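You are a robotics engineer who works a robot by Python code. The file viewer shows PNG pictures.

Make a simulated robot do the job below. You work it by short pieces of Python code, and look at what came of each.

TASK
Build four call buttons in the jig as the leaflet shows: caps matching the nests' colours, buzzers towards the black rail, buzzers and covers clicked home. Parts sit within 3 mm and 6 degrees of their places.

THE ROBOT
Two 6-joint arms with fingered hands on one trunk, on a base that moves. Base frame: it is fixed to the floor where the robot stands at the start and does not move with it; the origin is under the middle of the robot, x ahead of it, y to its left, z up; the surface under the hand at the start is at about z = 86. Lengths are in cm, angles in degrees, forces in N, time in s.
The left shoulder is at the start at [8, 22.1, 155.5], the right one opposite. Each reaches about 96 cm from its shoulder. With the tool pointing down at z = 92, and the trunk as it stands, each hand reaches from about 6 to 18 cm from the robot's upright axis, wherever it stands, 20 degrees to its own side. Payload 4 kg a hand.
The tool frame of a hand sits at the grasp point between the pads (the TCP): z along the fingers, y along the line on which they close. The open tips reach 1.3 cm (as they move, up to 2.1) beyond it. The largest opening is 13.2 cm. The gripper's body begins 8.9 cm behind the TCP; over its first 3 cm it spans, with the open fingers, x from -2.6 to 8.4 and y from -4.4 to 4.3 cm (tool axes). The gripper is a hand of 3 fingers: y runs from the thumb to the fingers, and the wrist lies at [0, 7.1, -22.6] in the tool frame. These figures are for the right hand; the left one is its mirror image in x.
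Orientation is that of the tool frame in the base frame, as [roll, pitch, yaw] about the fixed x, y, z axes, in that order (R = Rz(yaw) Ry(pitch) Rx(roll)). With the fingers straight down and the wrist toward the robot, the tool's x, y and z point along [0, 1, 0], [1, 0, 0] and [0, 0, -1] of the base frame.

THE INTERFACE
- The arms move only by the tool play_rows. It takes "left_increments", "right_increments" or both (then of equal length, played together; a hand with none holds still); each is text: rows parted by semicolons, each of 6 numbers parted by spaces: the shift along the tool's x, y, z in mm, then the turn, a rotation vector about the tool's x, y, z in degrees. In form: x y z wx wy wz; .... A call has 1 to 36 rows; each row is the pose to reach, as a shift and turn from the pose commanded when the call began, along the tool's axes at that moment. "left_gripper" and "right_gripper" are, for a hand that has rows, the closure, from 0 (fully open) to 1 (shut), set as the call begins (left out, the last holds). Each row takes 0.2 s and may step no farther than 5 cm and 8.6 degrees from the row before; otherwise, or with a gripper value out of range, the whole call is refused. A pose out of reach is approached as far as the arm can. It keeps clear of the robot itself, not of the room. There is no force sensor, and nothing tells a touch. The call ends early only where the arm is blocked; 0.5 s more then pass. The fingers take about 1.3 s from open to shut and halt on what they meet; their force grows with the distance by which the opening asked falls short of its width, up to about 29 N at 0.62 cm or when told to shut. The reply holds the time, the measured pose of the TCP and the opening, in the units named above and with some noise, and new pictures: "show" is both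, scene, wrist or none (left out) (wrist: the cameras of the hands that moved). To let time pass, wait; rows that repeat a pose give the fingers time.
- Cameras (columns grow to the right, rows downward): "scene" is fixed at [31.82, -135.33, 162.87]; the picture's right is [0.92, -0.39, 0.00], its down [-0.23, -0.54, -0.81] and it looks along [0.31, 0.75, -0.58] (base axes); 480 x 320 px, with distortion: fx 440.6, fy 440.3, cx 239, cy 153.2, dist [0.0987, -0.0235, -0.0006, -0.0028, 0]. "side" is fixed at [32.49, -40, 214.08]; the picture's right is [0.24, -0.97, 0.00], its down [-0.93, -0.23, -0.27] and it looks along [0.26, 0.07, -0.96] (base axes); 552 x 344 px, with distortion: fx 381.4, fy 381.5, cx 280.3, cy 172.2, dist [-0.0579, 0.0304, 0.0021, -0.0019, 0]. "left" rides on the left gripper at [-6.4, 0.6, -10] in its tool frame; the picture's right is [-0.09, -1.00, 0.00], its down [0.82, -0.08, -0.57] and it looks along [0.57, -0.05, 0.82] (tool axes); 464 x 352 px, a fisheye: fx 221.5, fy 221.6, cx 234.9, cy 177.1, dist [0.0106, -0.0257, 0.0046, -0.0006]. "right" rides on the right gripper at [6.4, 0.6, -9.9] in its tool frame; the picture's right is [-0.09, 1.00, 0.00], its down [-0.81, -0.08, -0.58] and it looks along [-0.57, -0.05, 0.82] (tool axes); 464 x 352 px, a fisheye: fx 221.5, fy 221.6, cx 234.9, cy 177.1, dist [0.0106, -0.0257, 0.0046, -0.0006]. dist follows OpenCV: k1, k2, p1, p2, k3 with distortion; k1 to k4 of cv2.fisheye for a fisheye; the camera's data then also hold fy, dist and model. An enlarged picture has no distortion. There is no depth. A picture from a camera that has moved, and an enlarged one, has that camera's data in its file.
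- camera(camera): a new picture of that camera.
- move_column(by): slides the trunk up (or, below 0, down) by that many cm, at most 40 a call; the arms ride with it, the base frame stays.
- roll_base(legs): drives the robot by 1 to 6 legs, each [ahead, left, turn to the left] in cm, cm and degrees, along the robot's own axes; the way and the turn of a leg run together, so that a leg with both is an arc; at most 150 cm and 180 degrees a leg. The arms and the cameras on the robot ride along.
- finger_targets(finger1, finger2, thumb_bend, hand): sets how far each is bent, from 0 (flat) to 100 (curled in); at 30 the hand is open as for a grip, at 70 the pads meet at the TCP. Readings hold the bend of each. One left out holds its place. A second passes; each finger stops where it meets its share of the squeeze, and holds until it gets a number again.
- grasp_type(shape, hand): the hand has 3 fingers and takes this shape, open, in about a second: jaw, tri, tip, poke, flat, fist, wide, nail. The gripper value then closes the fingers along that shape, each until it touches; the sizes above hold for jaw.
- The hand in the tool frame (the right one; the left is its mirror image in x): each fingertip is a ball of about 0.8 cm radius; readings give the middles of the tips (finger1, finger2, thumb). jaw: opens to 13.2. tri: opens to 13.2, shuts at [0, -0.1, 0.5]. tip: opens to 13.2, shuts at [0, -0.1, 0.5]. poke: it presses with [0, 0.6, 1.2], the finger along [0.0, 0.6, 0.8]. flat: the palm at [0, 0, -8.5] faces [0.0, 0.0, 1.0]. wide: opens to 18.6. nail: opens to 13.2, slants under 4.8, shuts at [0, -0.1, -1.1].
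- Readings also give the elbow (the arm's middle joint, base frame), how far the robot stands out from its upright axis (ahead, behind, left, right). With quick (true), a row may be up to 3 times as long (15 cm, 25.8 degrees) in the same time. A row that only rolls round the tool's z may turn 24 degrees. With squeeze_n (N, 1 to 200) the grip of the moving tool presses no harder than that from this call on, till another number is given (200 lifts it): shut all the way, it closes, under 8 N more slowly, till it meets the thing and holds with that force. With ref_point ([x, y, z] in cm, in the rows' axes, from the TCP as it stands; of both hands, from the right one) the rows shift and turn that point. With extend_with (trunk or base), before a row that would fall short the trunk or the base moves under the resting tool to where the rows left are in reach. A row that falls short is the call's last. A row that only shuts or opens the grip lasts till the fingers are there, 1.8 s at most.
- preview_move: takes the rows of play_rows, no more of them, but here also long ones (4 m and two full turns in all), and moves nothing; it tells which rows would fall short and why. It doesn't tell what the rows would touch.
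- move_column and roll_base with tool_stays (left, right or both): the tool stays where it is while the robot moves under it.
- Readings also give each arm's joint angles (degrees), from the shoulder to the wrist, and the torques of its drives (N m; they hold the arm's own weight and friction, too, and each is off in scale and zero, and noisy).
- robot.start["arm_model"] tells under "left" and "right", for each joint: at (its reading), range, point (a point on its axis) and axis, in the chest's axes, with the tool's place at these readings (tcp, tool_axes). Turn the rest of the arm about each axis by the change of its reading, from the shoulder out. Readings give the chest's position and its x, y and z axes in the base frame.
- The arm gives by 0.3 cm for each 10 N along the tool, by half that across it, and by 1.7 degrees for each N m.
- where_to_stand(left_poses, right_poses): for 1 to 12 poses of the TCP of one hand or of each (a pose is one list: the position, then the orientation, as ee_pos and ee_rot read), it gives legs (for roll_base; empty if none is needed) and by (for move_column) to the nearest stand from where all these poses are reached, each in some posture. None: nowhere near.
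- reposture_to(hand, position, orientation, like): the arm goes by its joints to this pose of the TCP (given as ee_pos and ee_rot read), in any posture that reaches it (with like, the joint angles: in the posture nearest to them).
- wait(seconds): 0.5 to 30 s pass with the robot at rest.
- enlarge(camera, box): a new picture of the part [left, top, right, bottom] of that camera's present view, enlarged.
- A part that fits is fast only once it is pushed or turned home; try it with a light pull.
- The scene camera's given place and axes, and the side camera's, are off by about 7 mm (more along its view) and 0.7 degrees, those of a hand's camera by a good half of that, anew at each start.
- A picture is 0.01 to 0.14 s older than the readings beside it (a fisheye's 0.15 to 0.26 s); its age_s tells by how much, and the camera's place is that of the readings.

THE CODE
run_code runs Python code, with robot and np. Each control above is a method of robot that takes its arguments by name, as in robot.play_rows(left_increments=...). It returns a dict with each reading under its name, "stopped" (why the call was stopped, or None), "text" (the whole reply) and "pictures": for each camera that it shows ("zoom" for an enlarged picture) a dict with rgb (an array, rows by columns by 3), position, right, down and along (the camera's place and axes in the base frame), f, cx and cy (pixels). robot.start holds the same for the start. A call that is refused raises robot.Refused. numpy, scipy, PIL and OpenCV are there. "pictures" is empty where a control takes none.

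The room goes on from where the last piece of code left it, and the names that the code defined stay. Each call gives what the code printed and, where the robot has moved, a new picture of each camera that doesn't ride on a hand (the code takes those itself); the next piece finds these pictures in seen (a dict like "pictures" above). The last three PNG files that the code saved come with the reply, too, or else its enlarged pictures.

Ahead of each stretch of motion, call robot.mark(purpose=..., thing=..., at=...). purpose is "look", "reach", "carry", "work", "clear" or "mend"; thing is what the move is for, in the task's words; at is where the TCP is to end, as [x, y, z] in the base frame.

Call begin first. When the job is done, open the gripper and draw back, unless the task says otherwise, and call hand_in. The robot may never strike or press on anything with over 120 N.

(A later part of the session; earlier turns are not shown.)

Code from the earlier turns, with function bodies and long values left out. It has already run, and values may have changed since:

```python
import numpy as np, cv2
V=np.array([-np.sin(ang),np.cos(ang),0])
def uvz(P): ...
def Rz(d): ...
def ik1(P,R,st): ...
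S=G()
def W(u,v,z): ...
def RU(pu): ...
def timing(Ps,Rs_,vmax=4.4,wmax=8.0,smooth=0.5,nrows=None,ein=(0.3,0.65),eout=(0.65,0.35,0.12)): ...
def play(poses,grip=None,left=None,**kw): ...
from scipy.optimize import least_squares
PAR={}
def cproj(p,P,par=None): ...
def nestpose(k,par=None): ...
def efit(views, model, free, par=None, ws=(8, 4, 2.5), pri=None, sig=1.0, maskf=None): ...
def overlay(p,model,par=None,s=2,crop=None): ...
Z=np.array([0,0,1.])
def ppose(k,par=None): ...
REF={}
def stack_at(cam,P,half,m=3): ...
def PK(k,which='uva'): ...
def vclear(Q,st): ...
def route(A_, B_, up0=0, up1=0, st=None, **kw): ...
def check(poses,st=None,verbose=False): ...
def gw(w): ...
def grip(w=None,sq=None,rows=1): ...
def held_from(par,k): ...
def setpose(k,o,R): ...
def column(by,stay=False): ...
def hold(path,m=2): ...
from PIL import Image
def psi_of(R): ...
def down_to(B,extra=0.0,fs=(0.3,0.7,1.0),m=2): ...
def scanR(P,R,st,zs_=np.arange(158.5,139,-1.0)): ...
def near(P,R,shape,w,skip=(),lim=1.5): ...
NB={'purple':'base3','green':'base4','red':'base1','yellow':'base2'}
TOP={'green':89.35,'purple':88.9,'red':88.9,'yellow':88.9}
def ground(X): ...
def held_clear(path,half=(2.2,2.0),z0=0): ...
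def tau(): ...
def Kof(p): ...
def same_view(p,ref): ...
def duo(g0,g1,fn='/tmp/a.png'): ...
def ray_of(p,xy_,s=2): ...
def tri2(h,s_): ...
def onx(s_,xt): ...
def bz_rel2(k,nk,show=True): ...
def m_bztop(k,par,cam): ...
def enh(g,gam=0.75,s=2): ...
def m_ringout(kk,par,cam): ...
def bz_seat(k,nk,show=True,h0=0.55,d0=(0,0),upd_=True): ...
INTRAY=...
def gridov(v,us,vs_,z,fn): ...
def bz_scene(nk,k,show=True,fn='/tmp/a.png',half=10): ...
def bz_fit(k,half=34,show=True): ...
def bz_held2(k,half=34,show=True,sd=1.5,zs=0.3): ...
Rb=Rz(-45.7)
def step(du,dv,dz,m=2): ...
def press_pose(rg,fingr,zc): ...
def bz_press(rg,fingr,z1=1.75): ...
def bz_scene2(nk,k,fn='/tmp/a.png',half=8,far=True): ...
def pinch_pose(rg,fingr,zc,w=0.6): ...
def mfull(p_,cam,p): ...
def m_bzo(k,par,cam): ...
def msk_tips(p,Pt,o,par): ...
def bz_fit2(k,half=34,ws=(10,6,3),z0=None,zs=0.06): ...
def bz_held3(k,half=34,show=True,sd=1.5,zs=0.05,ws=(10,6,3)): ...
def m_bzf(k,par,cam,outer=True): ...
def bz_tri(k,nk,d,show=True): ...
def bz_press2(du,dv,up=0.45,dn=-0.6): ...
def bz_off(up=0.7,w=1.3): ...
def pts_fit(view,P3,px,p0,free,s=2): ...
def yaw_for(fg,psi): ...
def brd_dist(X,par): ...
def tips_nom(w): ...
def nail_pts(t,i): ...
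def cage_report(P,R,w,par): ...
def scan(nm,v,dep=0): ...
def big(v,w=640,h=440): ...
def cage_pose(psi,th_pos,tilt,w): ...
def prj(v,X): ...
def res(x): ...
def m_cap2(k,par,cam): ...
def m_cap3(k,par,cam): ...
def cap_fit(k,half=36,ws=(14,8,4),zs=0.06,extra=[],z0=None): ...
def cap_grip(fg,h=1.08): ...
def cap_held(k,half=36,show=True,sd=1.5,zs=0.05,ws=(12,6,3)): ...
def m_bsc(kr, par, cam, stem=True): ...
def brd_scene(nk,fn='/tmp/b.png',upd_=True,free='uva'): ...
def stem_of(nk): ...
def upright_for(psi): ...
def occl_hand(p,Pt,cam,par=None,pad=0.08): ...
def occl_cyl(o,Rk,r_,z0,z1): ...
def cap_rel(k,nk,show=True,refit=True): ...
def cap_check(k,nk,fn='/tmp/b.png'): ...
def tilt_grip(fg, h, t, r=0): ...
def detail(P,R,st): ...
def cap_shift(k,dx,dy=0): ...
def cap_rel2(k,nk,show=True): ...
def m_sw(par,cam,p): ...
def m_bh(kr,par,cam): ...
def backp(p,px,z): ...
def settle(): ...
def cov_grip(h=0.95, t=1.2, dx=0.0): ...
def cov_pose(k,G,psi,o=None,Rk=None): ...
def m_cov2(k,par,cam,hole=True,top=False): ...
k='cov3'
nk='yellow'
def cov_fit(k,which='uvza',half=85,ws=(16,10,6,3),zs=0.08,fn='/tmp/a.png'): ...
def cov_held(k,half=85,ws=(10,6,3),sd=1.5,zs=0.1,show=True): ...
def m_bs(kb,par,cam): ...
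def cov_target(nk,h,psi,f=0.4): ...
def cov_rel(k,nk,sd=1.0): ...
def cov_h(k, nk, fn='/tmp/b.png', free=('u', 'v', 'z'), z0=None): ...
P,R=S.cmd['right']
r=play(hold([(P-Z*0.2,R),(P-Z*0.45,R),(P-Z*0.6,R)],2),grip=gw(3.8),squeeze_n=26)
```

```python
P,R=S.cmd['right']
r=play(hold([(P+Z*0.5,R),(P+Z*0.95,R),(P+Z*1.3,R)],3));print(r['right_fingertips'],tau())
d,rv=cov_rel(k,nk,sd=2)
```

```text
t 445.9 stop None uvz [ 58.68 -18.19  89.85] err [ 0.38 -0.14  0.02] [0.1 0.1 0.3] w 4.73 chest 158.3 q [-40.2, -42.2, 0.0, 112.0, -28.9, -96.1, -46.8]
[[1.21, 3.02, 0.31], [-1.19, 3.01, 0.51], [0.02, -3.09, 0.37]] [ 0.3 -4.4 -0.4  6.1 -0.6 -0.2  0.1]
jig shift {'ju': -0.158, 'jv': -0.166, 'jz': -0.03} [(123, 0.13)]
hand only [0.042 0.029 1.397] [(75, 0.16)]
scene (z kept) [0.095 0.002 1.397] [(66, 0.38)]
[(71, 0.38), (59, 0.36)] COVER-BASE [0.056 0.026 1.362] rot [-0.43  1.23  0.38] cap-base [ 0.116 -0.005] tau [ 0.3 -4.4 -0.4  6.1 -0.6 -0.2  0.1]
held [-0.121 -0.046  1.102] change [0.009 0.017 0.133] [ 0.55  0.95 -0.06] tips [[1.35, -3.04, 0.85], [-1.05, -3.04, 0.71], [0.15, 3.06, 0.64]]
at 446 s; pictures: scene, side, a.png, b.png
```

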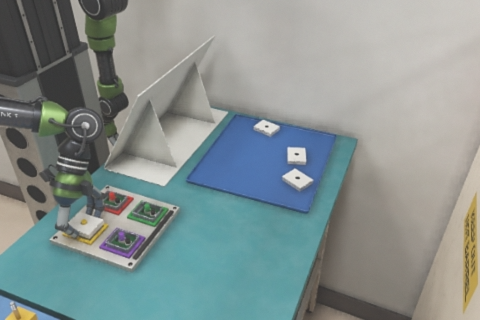

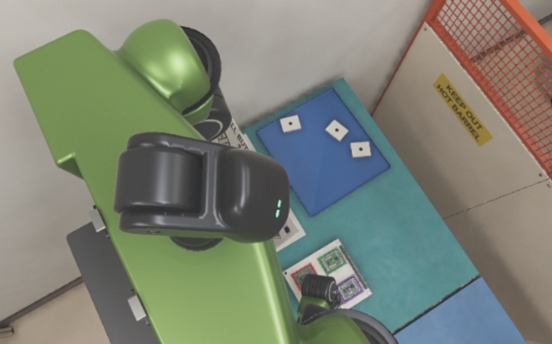

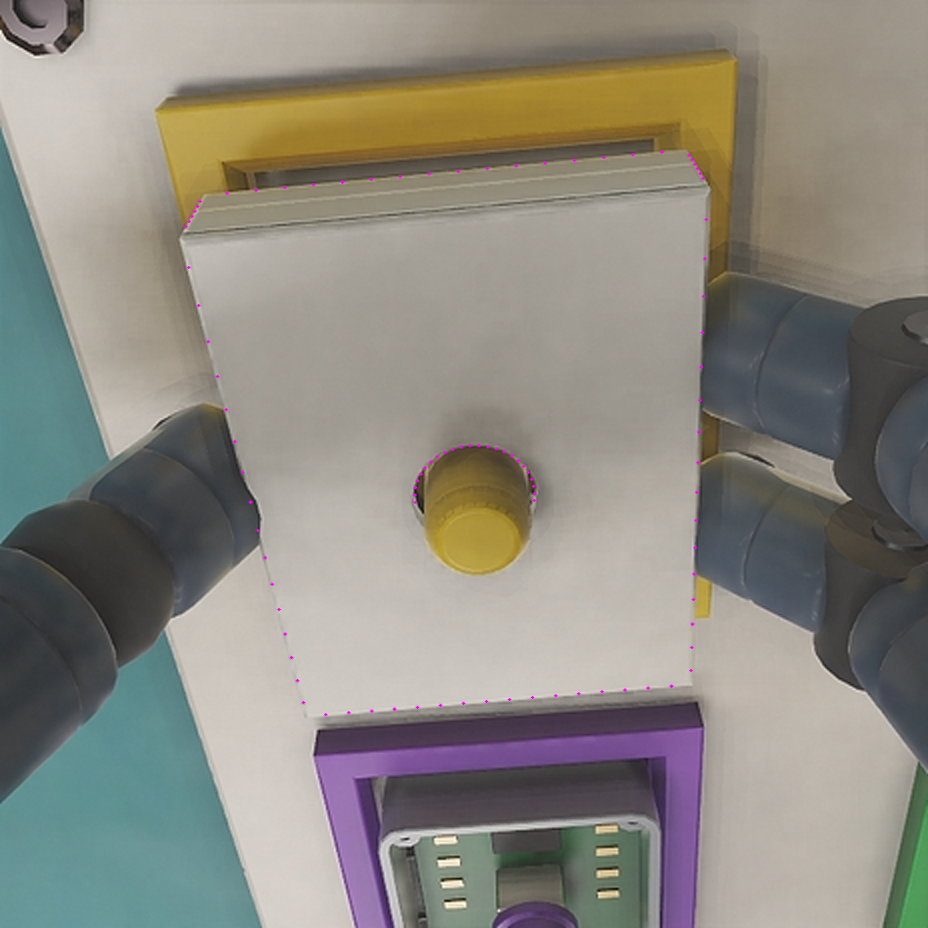

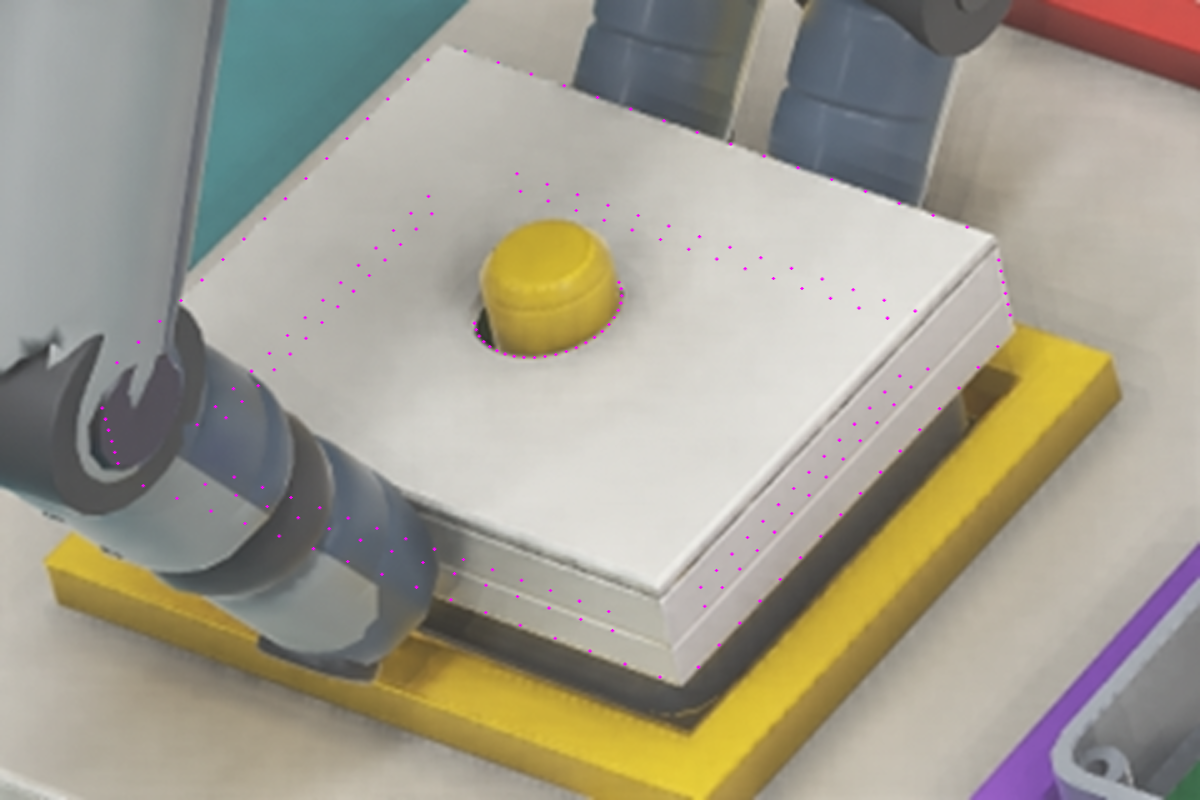

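```python
P,R=S.cmd['right']
r=play([(P+W(-0.02,-0.02,-0.2),R),(P+W(-0.03,-0.03,-0.42),R)]);print(tau())
robot.mark(purpose='clear',thing='cover',at=[float(x) for x in S.cmd['right'][0]+Z*2.5])
grip(w=6.3,rows=2)
TOP[nk]=90.5;V1=cov_h(k,nk)
k2='cov2';G=cov_grip(0.98,1.2);Bk=cov_pose(k2,G,199);print(uvz(Bk[0]),psi_of(Bk[1]))
zs=np.arange(156,149,-0.5);print(' '.join('%4d'%(z*10%1000) for z in zs));print(scanR(*Bk,S.st,zs));print(near(*Bk,'jaw',6.3,skip=(k2,)))
```

```text
t 446.7 stop None uvz [ 58.64 -18.19  89.65] err [ 0.4  -0.11  0.24] [ 0.1 -0.   0.3] w 4.73 chest 158.3 q [-40.0, -42.1, 0.0, 111.3, -28.9, -95.5, -46.6]
[ 0.7 -5.6 -0.4  5.4 -1.  -0.4  0.1]
t 448.2 stop None uvz [ 58.47 -18.29  89.5 ] err [ 0.21 -0.06  0.09] [0.  0.1 0.3] w 6.28 chest 158.3 q [-39.9, -42.1, 0.0, 111.2, -29.0, -95.4, -46.7]
tips [[1.2, 3.9, 0.55], [-1.16, 3.89, 0.45], [0.06, -4.12, 0.43]]
cover-base (v held) [ 0.077 -0.     1.011] [(56, 0.47)] tau [ 0.4 -4.8 -0.4  5.8 -0.4 -0.3  0. ]
[94.56830917 30.00661888 87.85990569] -161.33164312516897
 560  555  550  545  540  535  530  525  520  515  510  505  500  495
   r    r    r    r    r  9.1  7.8  6.8  5.9  5.1  4.4  3.7  3.2  2.7
{}
at 448 s; pictures: scene, side, b.png
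```

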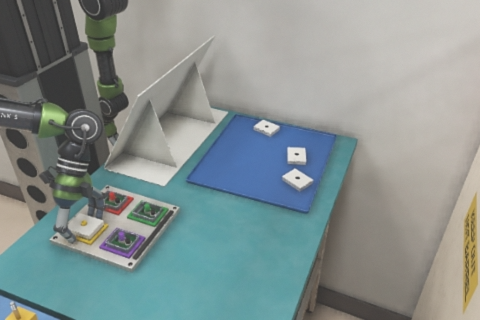

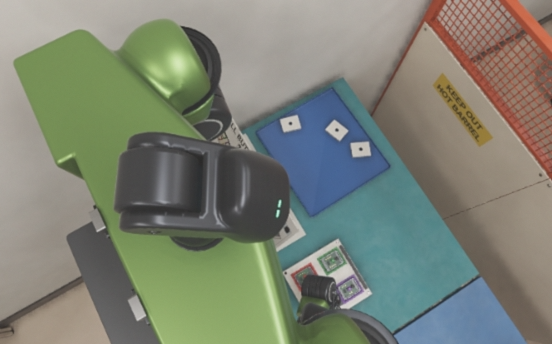

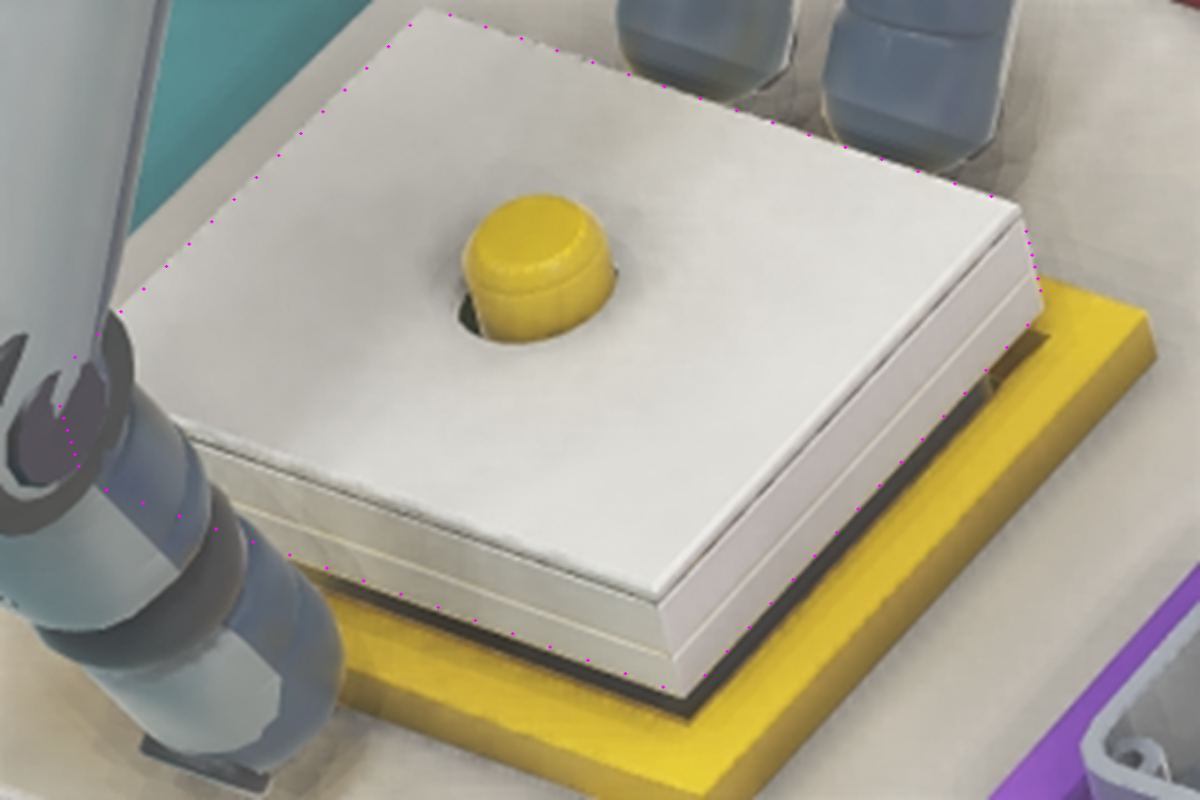

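```python
def path_low(path,w):
    # least height of the fingertips over what stands below them
    out=[]
    for P,R in path:
        y=0.8+0.5*w;X=P+np.array([[sx,sy*(y+e),1.5] for sx,sy in((1.2,1),(-1.2,1),(0,-1)) for e in(-0.8,0,0.8)])@R.T;out.append((X[:,2]-ground(X)).min())
    return np.round(out,1)
_g0=ground if 'ground0' not in globals() else ground0;ground0=_g0;COVD={'yellow'}
def ground(X):
    h=ground0(X);q=np.array([uvz(x) for x in X])
    for nk_ in COVD:
        c=uvz(nestpose(nk_)[0]);m=(abs(q[:,0]-c[0])<3.4)&(abs(q[:,1]-c[1])<2.7);h[m]=np.maximum(h[m],89.7)
    return h
k='cov2';nk='purple';S.st=(*S.st[:3],S.r['chest position'][2]);zt=152.5;dz=S.st[3]-zt
H=(Bk[0]+Z*(2.0+dz)+W(-0.35,-0.35,0),Bk[1])
path=timing(*route(S.cmd['right'],H,3.2,0,zmin=91.2,wtilt=0.3),vmax=4.4,wmax=7.8,ein=(0.2,0.4,0.7),eout=(0.7,0.4,0.15))
Q=check(path,verbose=True);print(path_low(path,6.3));check([(H[0]-Z*dz,H[1])],(*S.st[:3],zt));check([Bk],(*S.st[:3],zt))
```

```text
0 [ 58.4 -18.3  90.2] [-39. -43. 113. -29. -95. -47.] c9.1 w53.7 s12.5 low87.8 tilt1
1 [ 58.9 -18.   91.8] [-39. -44. 116. -30. -97. -49.] c8.9 w53.4 s12.6 low89.4 tilt1
2 [ 60.8 -16.6  93.4] [-39. -42. 118. -31. -99. -55.] c7.8 w52.2 s12.4 low91.0 tilt2
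3 [ 64.  -14.1  94.4] [-39. -37. 119. -33. -99. -63.] c6.1 w50.2 s12.0 low92.0 tilt3
4 [ 67.3 -11.5  94.9] [-39. -32. 117. -34. -98. -71.] c4.9 w48.1 s11.8 low92.5 tilt3
5 [70.5 -8.8 95.1] [-39. -27. 115. -35. -96. -78.] c4.4 w45.8 s11.7 low92.7 tilt4
6 [73.6 -5.9 95.2] [-40. -22. 111. -35. -94. -84.] c4.8 w43.4 s11.3 low92.8 tilt4
7 [76.5 -2.9 95.2] [-40. -16. 108. -35. -91. -90.] c6.0 w40.9 s10.9 low92.8 tilt4
8 [79.3  0.2 95.2] [-41. -11. 103. -35. -88. -96.] c6.4 w38.2 s11.0 low92.8 tilt5
9 [81.9  3.5 95.2] [ -42.   -6.   98.  -35.  -85. -101.] c6.4 w35.5 s11.7 low92.8 tilt5
10 [84.3  7.  95.3] [ -44.   -1.   93.  -34.  -81. -106.] c6.0 w32.6 s12.8 low92.9 tilt4
11 [86.4 10.5 95.3] [ -45.    5.   87.  -33.  -77. -111.] c4.8 w29.7 s13.8 low92.9 tilt4
12 [88.4 14.2 95.4] [ -46.   10.   80.  -32.  -72. -116.] c4.5 w26.7 s14.4 low92.9 tilt4
13 [90.1 17.8 95.4] [ -47.   15.   73.  -31.  -67. -120.] c4.6 w23.7 s15.0 low93.0 tilt3
14 [91.7 21.5 95.4] [ -49.   21.   65.  -30.  -61. -124.] c5.2 w20.8 s15.7 low93.0 tilt3
15 [93.  25.2 95.5] [ -50.   26.   56.  -29.  -55. -129.] c6.5 w17.8 s16.5 low93.0 tilt2
16 [93.7 27.7 95.5] [ -50.   31.   49.  -28.  -50. -132.] c8.0 w15.9 s17.1 low93.1 tilt1
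17 [94.1 29.1 95.6] [ -51.   34.   44.  -28.  -48. -133.] c9.1 w14.7 s17.4 low93.2 tilt1
18 [94.2 29.7 95.7] [ -51.   35.   42.  -28.  -46. -134.] c9.6 w14.2 s17.6 low93.3 tilt1
19 rows; leaflet 4.4 wall 14.2 self 10.9 jmargin 16.4 J4min 42 low 87.8 tilt 5 dq 9
[0.3 1.9 2.1 4.2 3.1 4.9 5.  6.8 6.8 6.  5.4 5.4 5.5 5.6 5.6 5.7 5.9 6.
 6. ]
1 rows; leaflet 4.6 wall 14.2 self 17.6 jmargin 38.3 J4min 42 low 87.5 tilt 1 dq 0
1 rows; leaflet 6.8 wall 13.8 self 18.3 jmargin 28.5 J4min 30 low 85.5 tilt 1 dq 0
at 448 s; pictures: none, as the robot has not moved
```

```python
robot.mark(purpose='reach',thing='cover',at=[float(x) for x in Bk[0]])
play(path,squeeze_n=4);column(-dz);S.st=(*S.st[:3],S.r['chest position'][2])
a=cov_fit(k,zs=0.3);print(S.r['right_fingertips'],tau())
```

```text
t 453.3 stop None uvz [94.56 29.92 95.56] err [ 0.42 -0.06 -0.1 ] [0.2 0.  0. ] w 6.24 chest 158.32 q [-50.9, 35.7, 0.0, 40.6, -27.7, -45.7, -133.5]
t 454.7 stop None uvz [94.48 29.78 89.85] err [ 0.27 -0.1  -0.01] [ 0.3  0.1 -0.1] w 6.24 chest 152.63 q [-51.0, 35.7, 0.0, 40.7, -27.7, -45.8, -133.4]
[94.323 29.694 86.41 ] a -71.51 [(98, 0.33)] tips [[1.16, -3.99, 2.94], [-1.16, -4.01, 3.09], [0.05, 4.0, 2.92]] in tool [ 0.01 -0.19  3.44] want [ 0.   -0.02  1.41]
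[[1.16, 3.87, 0.59], [-1.16, 3.89, 0.45], [0.06, -4.12, 0.43]] [ 0.3 19.3 -0.4  6.6 -0.5  0.4  0. ]
at 455 s; pictures: scene, side, a.png
```

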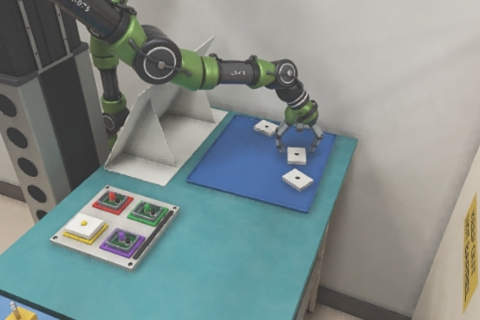

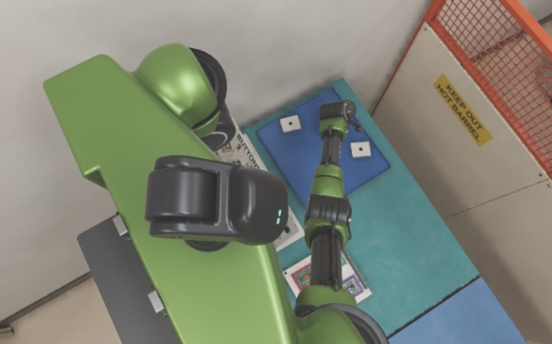

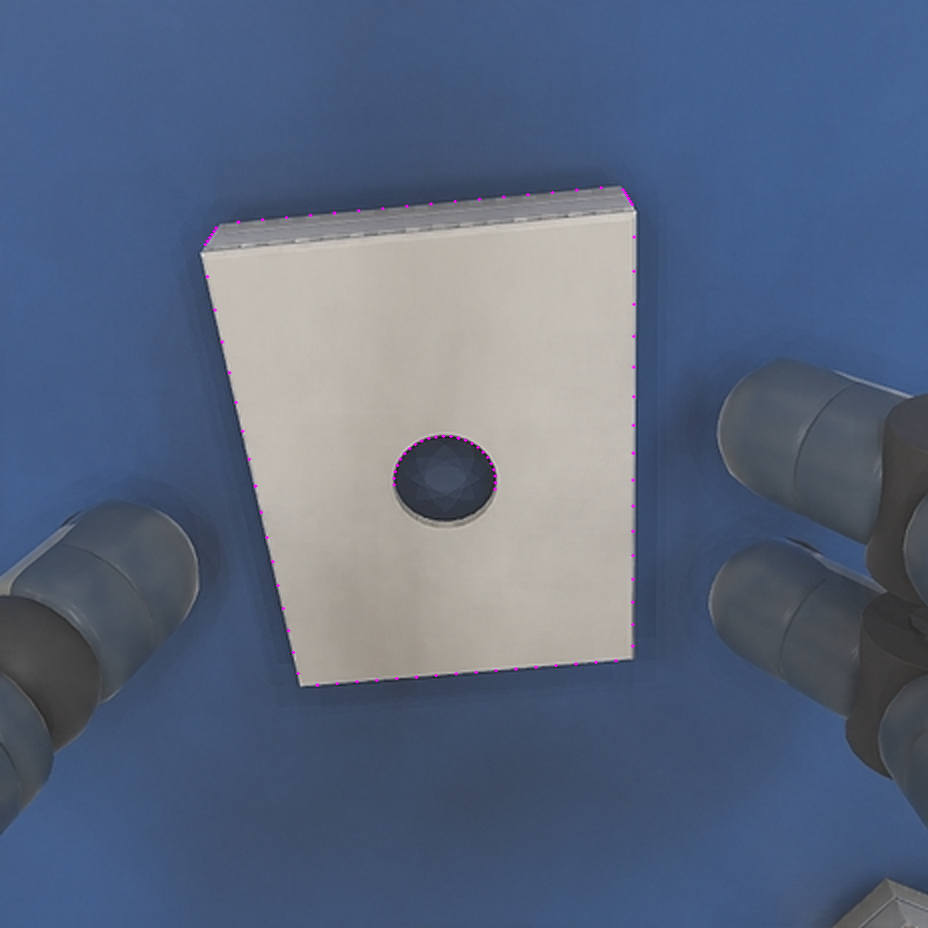

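```python
PAR[k+'_z']=86.45
Bk=cov_pose(k,G,199)
down_to((Bk[0]+W(0.03,0.08,0),Bk[1]),extra=0.0,fs=(0.25,0.65,1.0),m=3)
a=cov_fit(k);print(S.r['right_fingertips'],tau());S.held=held_from(PAR,k)
if abs(S.held[0][0])<0.3 and abs(S.held[0][1])<0.3 and S.held[0][2]<1.52:
    grip(w=4.2,sq=4,rows=2);cov_held(k,ws=(16,10,6,3));print(tau())
    B=cov_target(nk,2.4,90);B=(B[0]+W(-0.16,-0.14,0),B[1])
    path=timing(*route(S.cmd['right'],B,1.8,2.3,zmin=91.0,wtilt=0.8),vmax=3.6,wmax=7.0,ein=(0.15,0.35,0.7),eout=(0.7,0.45,0.3,0.2,0.1))
    Q=check(path,verbose=True);print(held_clear(path,(3.26,2.56)))
    print([ (Rb.T@(P+R@S.held[0]-ppose(NB[nk])[0])).round(2).tolist() for P,R in path[-7:]])
```

```text
t 456.0 stop None uvz [94.74 29.89 87.93] err [ 0.35 -0.19  0.07] [-0.   0.3  0.1] w 6.23 chest 152.63 q [-51.0, 39.8, 0.0, 29.8, -31.9, -40.1, -128.3]
[94.277 29.749 86.393] a -71.5 [(94, 0.32)] tips [[1.17, -3.79, 0.97], [-1.15, -3.81, 1.09], [0.06, 4.2, 0.95]] in tool [-0.01  0.06  1.47] want [ 0.   -0.02  1.41]
[[1.16, 3.87, 0.59], [-1.16, 3.89, 0.45], [0.06, -4.12, 0.43]] [ 0.3 17.9 -0.5  5.8 -0.4  0.1  0. ]
t 457.6 stop None uvz [94.76 29.88 87.91] err [ 0.35 -0.21  0.05] [-0.   0.3 -0. ] w 4.83 chest 152.63 q [-51.0, 39.8, 0.0, 29.8, -32.0, -40.1, -128.3]
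tips [[1.2, 3.23, 0.52], [-1.23, 3.13, 0.54], [0.08, -3.34, 0.42]]
[(80, 0.2)] held [-0.043 -0.044  1.438] change [-0.034 -0.102 -0.03 ] [ 0.48 -0.09 -0.1 ] tips [[1.23, -3.25, 1.03], [-1.2, -3.14, 0.98], [0.12, 3.33, 0.92]] rx,ry 0.5 0.1
[ 0.  17.5 -0.4  6.1 -0.2  0.1  0. ]
0 [94.5 29.6 88.4] [ -51.   37.   35.  -31.  -42. -130.] c5.9 w14.1 s18.0 low85.9 tilt1
1 [94.8 29.2 89.4] [ -51.   36.   39.  -29.  -45. -131.] c5.3 w14.6 s17.8 low87.0 tilt1
2 [95.9 27.6 90.9] [ -49.   34.   46.  -28.  -50. -132.] c4.8 w15.7 s17.7 low88.5 tilt1
3 [97.1 24.7 92.3] [ -47.   31.   53.  -29.  -56. -130.] c4.5 w18.0 s17.6 low89.9 tilt1
4 [97.4 21.4 93.2] [ -44.   27.   61.  -30.  -62. -127.] c4.4 w20.5 s17.3 low90.8 tilt2
5 [96.9 18.  93.7] [ -43.   23.   68.  -31.  -67. -124.] c4.4 w23.1 s16.8 low91.3 tilt2
6 [95.7 14.8 93.9] [ -42.   18.   75.  -32.  -72. -121.] c4.6 w25.6 s16.2 low91.5 tilt1
7 [94.  11.7 93.9] [ -41.   14.   82.  -34.  -76. -117.] c4.8 w28.0 s15.5 low91.5 tilt1
8 [92.1  8.8 93.8] [ -40.    9.   87.  -35.  -80. -114.] c5.0 w30.3 s14.8 low91.4 tilt1
9 [90.   6.  93.7] [ -39.    5.   92.  -37.  -84. -110.] c5.2 w32.5 s14.1 low91.3 tilt1
10 [87.9  3.3 93.6] [ -38.    1.   97.  -38.  -87. -106.] c6.0 w34.6 s13.5 low91.2 tilt0
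11 [85.7  0.6 93.5] [ -38.   -4.  102.  -39.  -90. -102.] c6.9 w36.8 s12.3 low91.1 tilt0
12 [83.5 -2.1 93.4] [-37.  -8. 106. -39. -93. -99.] c7.3 w39.0 s11.3 low91.0 tilt0
13 [81.2 -4.8 93.4] [-35. -12. 110. -40. -95. -95.] c7.7 w41.2 s10.6 low91.0 tilt0
14 [78.9 -7.4 93.4] [-33. -16. 113. -40. -98. -91.] c7.8 w43.5 s10.0 low91.0 tilt0
15 [ 76.7 -10.   93.4] [ -31.  -20.  116.  -40. -100.  -88.] c7.9 w45.8 s9.7 low91.0 tilt0
16 [ 74.3 -12.6  93.5] [ -28.  -24.  119.  -39. -101.  -85.] c8.1 w48.1 s9.3 low91.1 tilt0
17 [ 71.9 -15.1  93.5] [ -24.  -28.  121.  -38. -102.  -81.] c8.9 w50.5 s8.9 low91.1 tilt1
18 [ 70.2 -16.7  93.4] [ -21.  -30.  123.  -38. -102.  -79.] c9.6 w52.1 s8.5 low91.0 tilt1
19 [ 69.1 -17.6  93. ] [ -19.  -32.  123.  -37. -101.  -78.] c10.1 w53.1 s8.2 low90.6 tilt1
20 [ 68.6 -18.   92.2] [ -17.  -32.  122.  -37. -100.  -77.] c10.2 w53.5 s8.0 low89.8 tilt2
21 [ 68.5 -18.2  91.6] [-17. -33. 121. -37. -99. -76.] c10.2 w53.7 s7.9 low89.2 tilt2
22 [ 68.4 -18.2  91.2] [-17. -33. 120. -37. -99. -76.] c10.2 w53.7 s7.9 low88.8 tilt2
23 rows; leaflet 4.4 wall 14.1 self 7.9 jmargin 13.0 J4min 35 low 85.9 tilt 2 dq 8
[-1.2 -0.1  1.4  2.8  3.7  4.2  4.4  4.4  4.3  4.2  4.1  5.5  5.4  3.6
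  3.6  3.6  3.1  1.6  1.5  1.1  0.3 -0.4 -0.7]
[[5.72, 5.49, 4.64], [3.29, 3.04, 4.67], [1.59, 1.46, 4.62], [0.5, 0.51, 4.21], [0.02, 0.09, 3.4], [-0.15, -0.05, 2.74], [-0.21, -0.1, 2.4]]
at 458 s; pictures: scene, side, a.png
```

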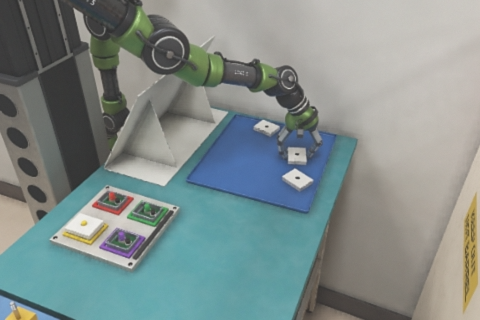

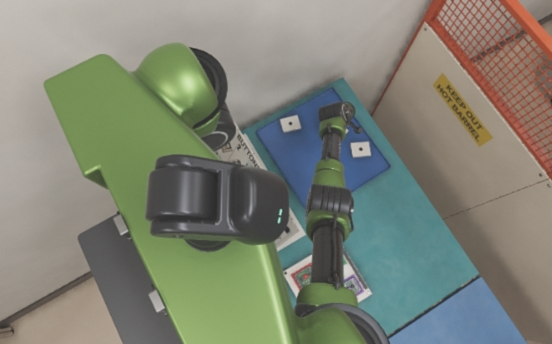

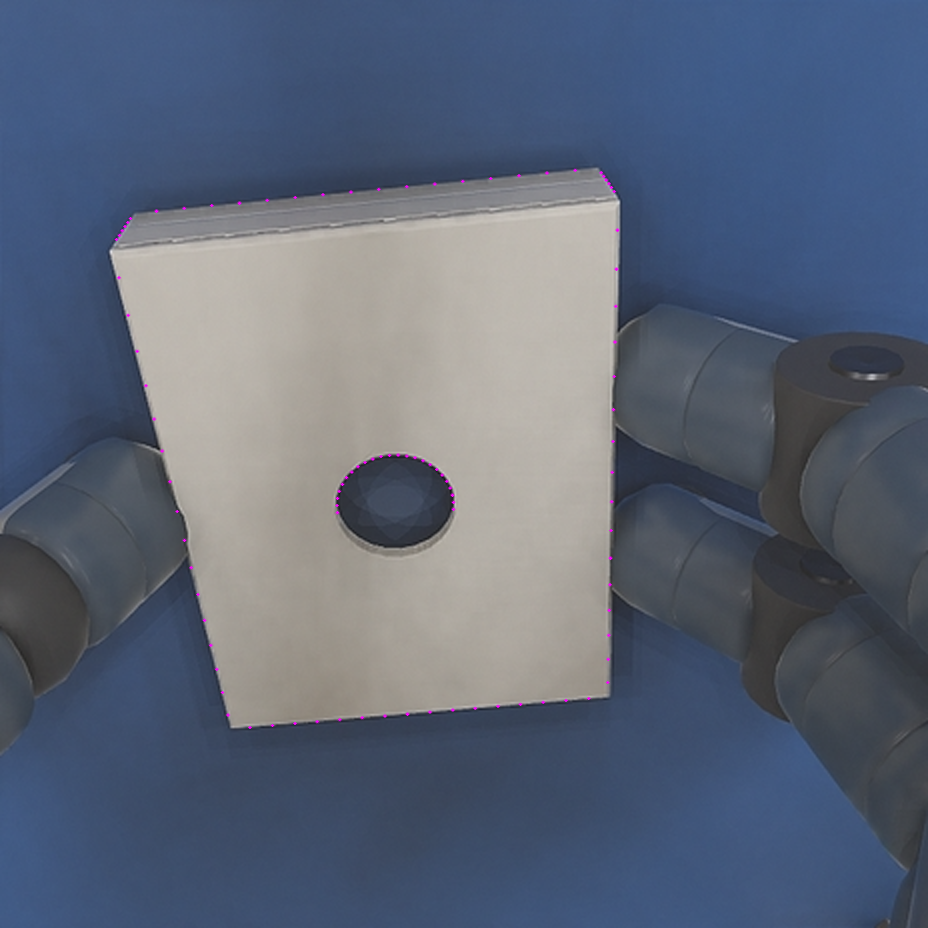

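```python
robot.mark(purpose='carry',thing='cover',at=[float(x) for x in B[0]-Z*1.4])
play(hold(path,4));INTRAY.remove(k)
d,rv=cov_rel(k,nk)
```

```text
t 463.9 stop None uvz [ 68.66 -17.96  91.13] err [ 0.37 -0.02 -0.1 ] [-0.2 -0.  -0.1] w 4.2 chest 152.54 q [-17.9, -31.9, 0.0, 120.2, -36.7, -99.9, -74.8]
jig shift {'ju': -0.138, 'jv': -0.09, 'jz': -0.015} [(96, 0.22)]
hand only [-0.38   0.087  2.218] [(36, 0.21)]
Traceback (most recent call last):
  File "code338", line 3, in <module>
    d,rv=cov_rel(k,nk)
         ~~~~~~~^^^^^^
  File "code327", line 15, in cov_rel
    sc=efit.info[0][0]-15*efit.info[0][1]
                       ~~^~~~~~~~~~~~~~~~
TypeError: unsupported operand type(s) for *: 'int' and 'NoneType'
at 464 s; pictures: scene, side, 15646_zoom.png, 15648_zoom.png, 15650_zoom.png
```

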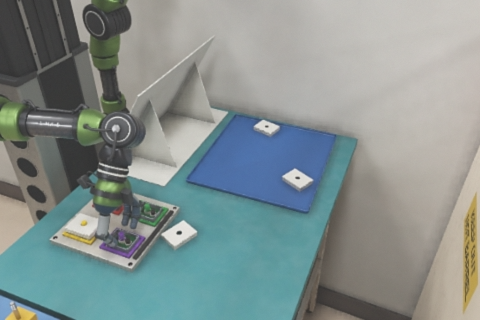

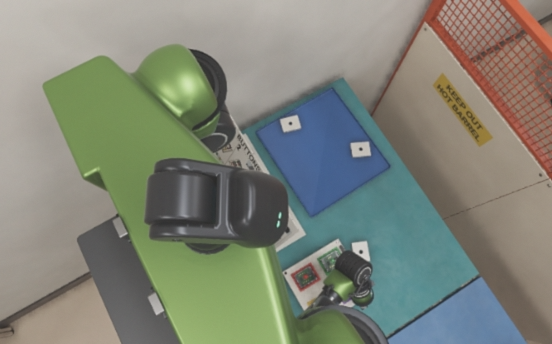

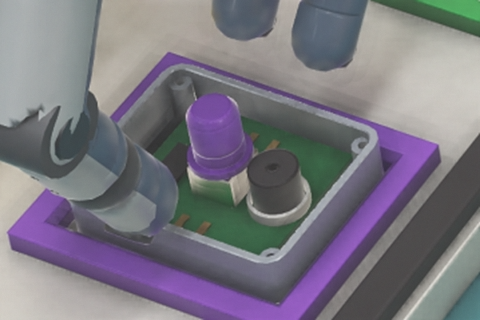

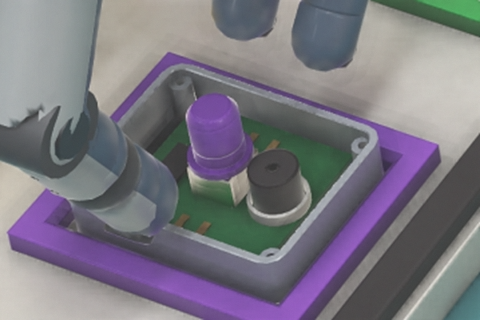

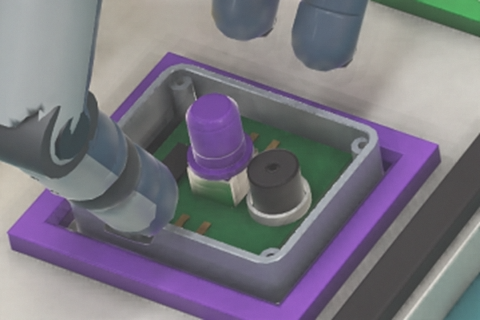

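```python
REF.pop(k,None)
sc=seen['scene'];sd_=seen['side']
f=lambda x:np.r_[cproj(dict(sc,cam='scene'),np.array([W(x[0],x[1],87.26)]),PAR)[0]-[180.3,232.3]]
uv0=least_squares(f,[79,-8]).x;print(uv0)
vs=stack_at('scene',W(*uv0,86.8),34,m=8);vt=stack_at('side',W(*uv0,86.8),24,m=6)
best=None
for a_ in range(-90,90,10):
    PAR.update({k+'_u':uv0[0],k+'_v':uv0[1],k+'_z':85.95,k+'_a':a_,k+'_rx':0.,k+'_ry':0.});REF[k]=ppose(k)
    try:p,_=efit([vs],lambda par,cam,p:m_cov2(k,par,cam),PK(k,'uva'),ws=(24,16,8,4))
    except Exception:continue
    if efit.info[0][1] is not None and (best is None or efit.info[0][0]>best[0]):best=(efit.info[0][0],p,efit.info)
PAR.update(best[1]);REF[k]=ppose(k);print([round(PAR[x],2) for x in PK(k,'uvza')],best[2])
Image.fromarray(overlay(vs,lambda par,cam,p:m_cov2(k,par,cam),PAR,2.5)).save('/tmp/a.png');Image.fromarray(overlay(vt,lambda par,cam,p:m_cov2(k,par,cam),PAR,2)).save('/tmp/b.png');REF.pop(k)
for kk in ('cov1','cov4'):
    v=stack_at('scene',ppose(kk)[0]+Z*0.7,22,m=4);REF[kk]=ppose(kk);p,_=efit([v],lambda par,cam,p:m_cov2(kk,par,cam),PK(kk,'uva'),ws=(14,8,4));REF.pop(kk);print(kk,[round(p[x]-PAR[x],3) for x in PK(kk,'uva')],efit.info)
Image.fromarray(stack_at('scene',W(64,-12,88),62,m=6)['rgb']).resize((1200,800),Image.LANCZOS).save('/tmp/c.png')
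```

```text
[ 78.68289446 -10.21602355]
[np.float64(78.49), np.float64(-10.27), 85.95, np.float64(67.15)] [(97, 0.22)]
cov1 [np.float64(0.083), np.float64(-0.043), np.float64(-0.09)] [(95, 0.15)]
cov4 [np.float64(0.063), np.float64(-0.047), np.float64(0.016)] [(89, 0.18)]
at 464 s; pictures: a.png, b.png, c.png
```

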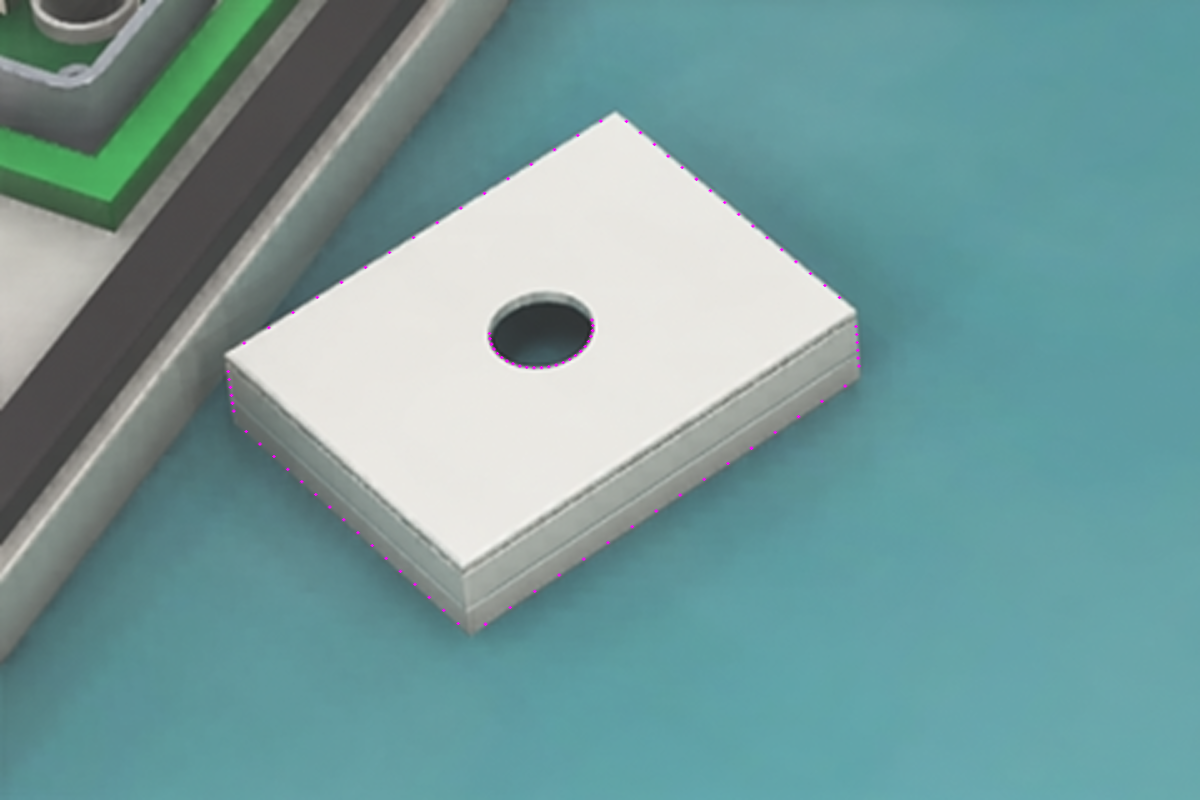

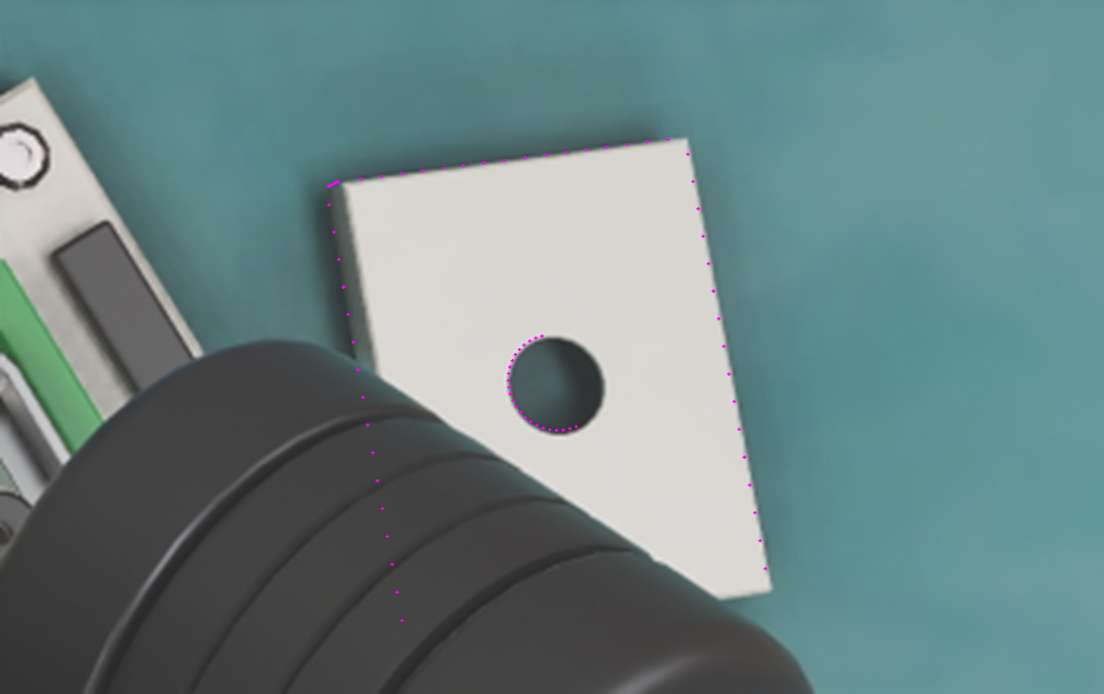

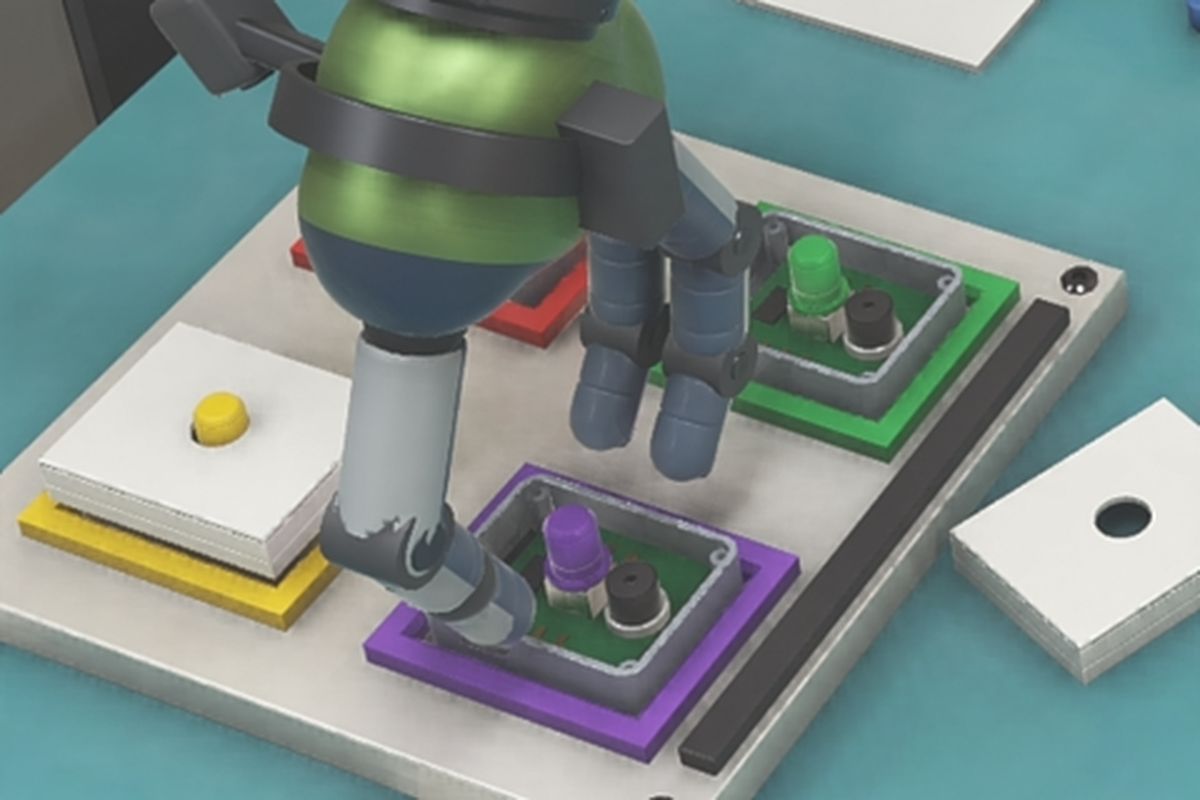

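```python
zs=np.arange(158.5,134,-1.0);print('         ',' '.join('%4d'%z for z in zs))
for psi in (67,-113,157,-23): print('pick %4d'%psi,scanR(W(78.49,-10.27,87.35),RU(psi),S.st,zs))
for nk_ in ('purple','green','red'):
    for psi in (0,180):
        c=uvz(nestpose(nk_)[0]);print(nk_[:4],'%4d'%psi,scanR(W(c[0],c[1],89.8),RU(psi),S.st,zs))
        s=ik1(W(c[0],c[1],89.8),RU(psi),(*S.st[:3],156));print('      ',None if s is None else s[0].round(0), None if s is None else [x.round(1) for x in vclear(s[0][None],(*S.st[:3],156))[:4]])
print(ik1(W(78.49,-10.27,87.35),RU(67),(*S.st[:3],152.6))[0].round(0))
```

```text
158  157  156  155  154  153  152  151  150  149  148  147  146  145  144  143  142  141  140  139  138  137  136  135  134
pick   67  9.9  9.9  9.9  9.9    j    j    j    j    j    j    j    j    j    j    j    j    j    j    j    j    j    j    j    j    j
pick -113  9.9  9.9  9.9  9.9  9.9  9.9  9.9  9.9  9.9  9.9  9.9  9.9  9.9  9.9  9.9  9.9  9.9  9.9  9.9  9.9  9.9  9.9  9.9  9.9  9.9
pick  157  8.7  8.7  8.7  8.7  8.7  8.7  8.7  8.7  8.7  8.7  8.7  8.7  8.7  8.7  8.7  8.7  8.7  8.7  8.7  8.7  8.7  8.7  8.7  8.7  8.7
pick  -23  9.9    j    j    j    j    j    j    j    j    j    j    j    j    j    j    j    j    j    j    j    j    j    j    j    j
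purp    0    j    j    j    j    j    j    j    j    j    j    j    j    j    j    j    j    j    j    j    j    j    j    j    j    j
       [   3.  -21.    0.  105.   -3. -124.   -4.] [array([16.8]), array([57.2]), array([4.]), array([-8.8])]
purp  180    s    s    s    s    s    s    s    s    s    s    s    s    s    s    s    s    s    s    j    j    j    j    j    j    j
       [  8. -42.   0. 116.   9. -34. 166.] [array([15.2]), array([55.8]), array([-0.3]), array([6.2])]
gree    0    j    j    j    j    j    j    j    j    j    j    j    j    j    j    j    j    j    j    j    j    j    j    j    j    j
       [ -21.  -19.    0.  104.   16. -122.   25.] [array([10.7]), array([46.9]), array([8.1]), array([-6.7])]
gree  180  4.9  4.9  4.9  4.9  4.9  4.9  4.9  4.9  4.9  4.9  4.9  4.9  4.9  4.9  4.9  4.9  4.9  4.9  4.9  4.9  4.9    j    j    j    j
       [ -44.  -37.    0.  114.  -35.  -51. -120.] [array([4.9]), array([49.8]), array([12.9]), array([28.9])]
red    0  3.4  3.4  3.4    j    j    j    j    j    j    j    j    j    j    j    j    j    j    j    j    j    j    j    j    j    j
       [ -33.  -32.    0.  112.   23. -113.   36.] [array([3.4]), array([47.]), array([11.1]), array([2.3])]
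red  180  7.2  7.2  7.2  7.2  7.2  7.2  7.2  7.2  7.2  7.2  7.2  7.2  7.2  7.2  7.2  7.2  7.2  7.2  7.2    j    j    j    j    j    j
       [-95. -43.   0. 116. -41. -80. -75.] [array([7.2]), array([49.9]), array([8.1]), array([12.1])]
[ -24.   -9.    0.   97.  -29. -116.  -49.]
at 464 s; pictures: none, as the robot has not moved
```

```python
def cov_gripL(h=0.95,t=1.0):
    g=cov_grip(h,t);return g[0],g[1]@Rz(90)
G=cov_gripL(1.05,1.0);Bk=cov_pose(k,G,67);print(uvz(Bk[0]),psi_of(Bk[1]))
up=158.3-S.r['chest position'][2];st2=(*S.st[:3],158.3);A_=(S.cmd['right'][0]+Z*up,S.cmd['right'][1])
H=(Bk[0]+Z*2.2+W(-0.2,-0.2,0),Bk[1])
path=timing(*route(A_,H,0,2.0,st=st2,zmin=91.0,wtilt=0.5),vmax=4.0,wmax=7.8,ein=(0.3,0.7),eout=(0.7,0.4,0.15))
Q=check(path,st2,verbose=True);check([Bk],st2);print(path_low(path,7.7))
# jig edge and rail
sc=stack_at('scene',W(75,-12,87),40,m=4)
def m_j(par,cam,p):
    t=np.linspace(-20,-4,30);ln=lambda u,z:(np.array([W(u,v,z) for v in t]),np.tile(V,(30,1)))
    return [ln(74.4,85.95),ln(74.4,87.39),ln(73.9,88.2),ln(72.9,88.2)]
Image.fromarray(overlay(sc,m_j,PAR,2.5)).save('/tmp/a.png')
tp=np.array([[1.2,4.65,.5],[-1.2,4.65,.5],[0,-4.7,.4]]);print([uvz(Bk[0]+Bk[1]@t).round(2) for t in tp])
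```

```text
[ 78.48452186 -10.27391091  87.42993451] 67.15402675228802
0 [ 69.3 -17.7  96.6] [ -18.  -31.  119.  -37. -101.  -74.] c11.2 w53.0 s7.8 low94.2 tilt1
1 [ 71.4 -16.4  95.7] [ -20.  -26.  114.  -36. -105.  -69.] c10.9 w51.5 s7.8 low93.3 tilt0
2 [ 74.3 -14.3  94.8] [ -21.  -20.  109.  -34. -109.  -63.] c11.7 w49.6 s8.2 low92.4 tilt0
3 [ 77.1 -12.1  93.7] [ -22.  -14.  102.  -31. -112.  -56.] c12.1 w47.8 s9.2 low91.2 tilt1
4 [ 78.  -10.9  91.6] [ -23.  -11.   96.  -29. -112.  -50.] c11.8 w46.7 s10.1 low89.2 tilt1
5 [ 78.2 -10.6  90.2] [ -23.   -9.   92.  -28. -111.  -48.] c11.6 w46.3 s10.5 low87.8 tilt1
6 [ 78.3 -10.5  89.6] [ -23.   -9.   91.  -28. -110.  -47.] c11.5 w46.2 s10.6 low87.2 tilt1
7 rows; leaflet 10.9 wall 46.2 self 7.8 jmargin 3.1 J4min 91 low 87.2 tilt 1 dq 7
1 rows; leaflet 11.4 wall 46.0 self 11.1 jmargin 8.0 J4min 86 low 85.0 tilt 1 dq 0
[ 6.7  5.2  4.9  3.7  1.7  0.3 -0.3]
[array([79.19, -5.52, 87.01]), array([81.4 , -6.45, 87.01]), array([ 76.66, -14.6 ,  86.95])]
at 464 s; pictures: a.png
```

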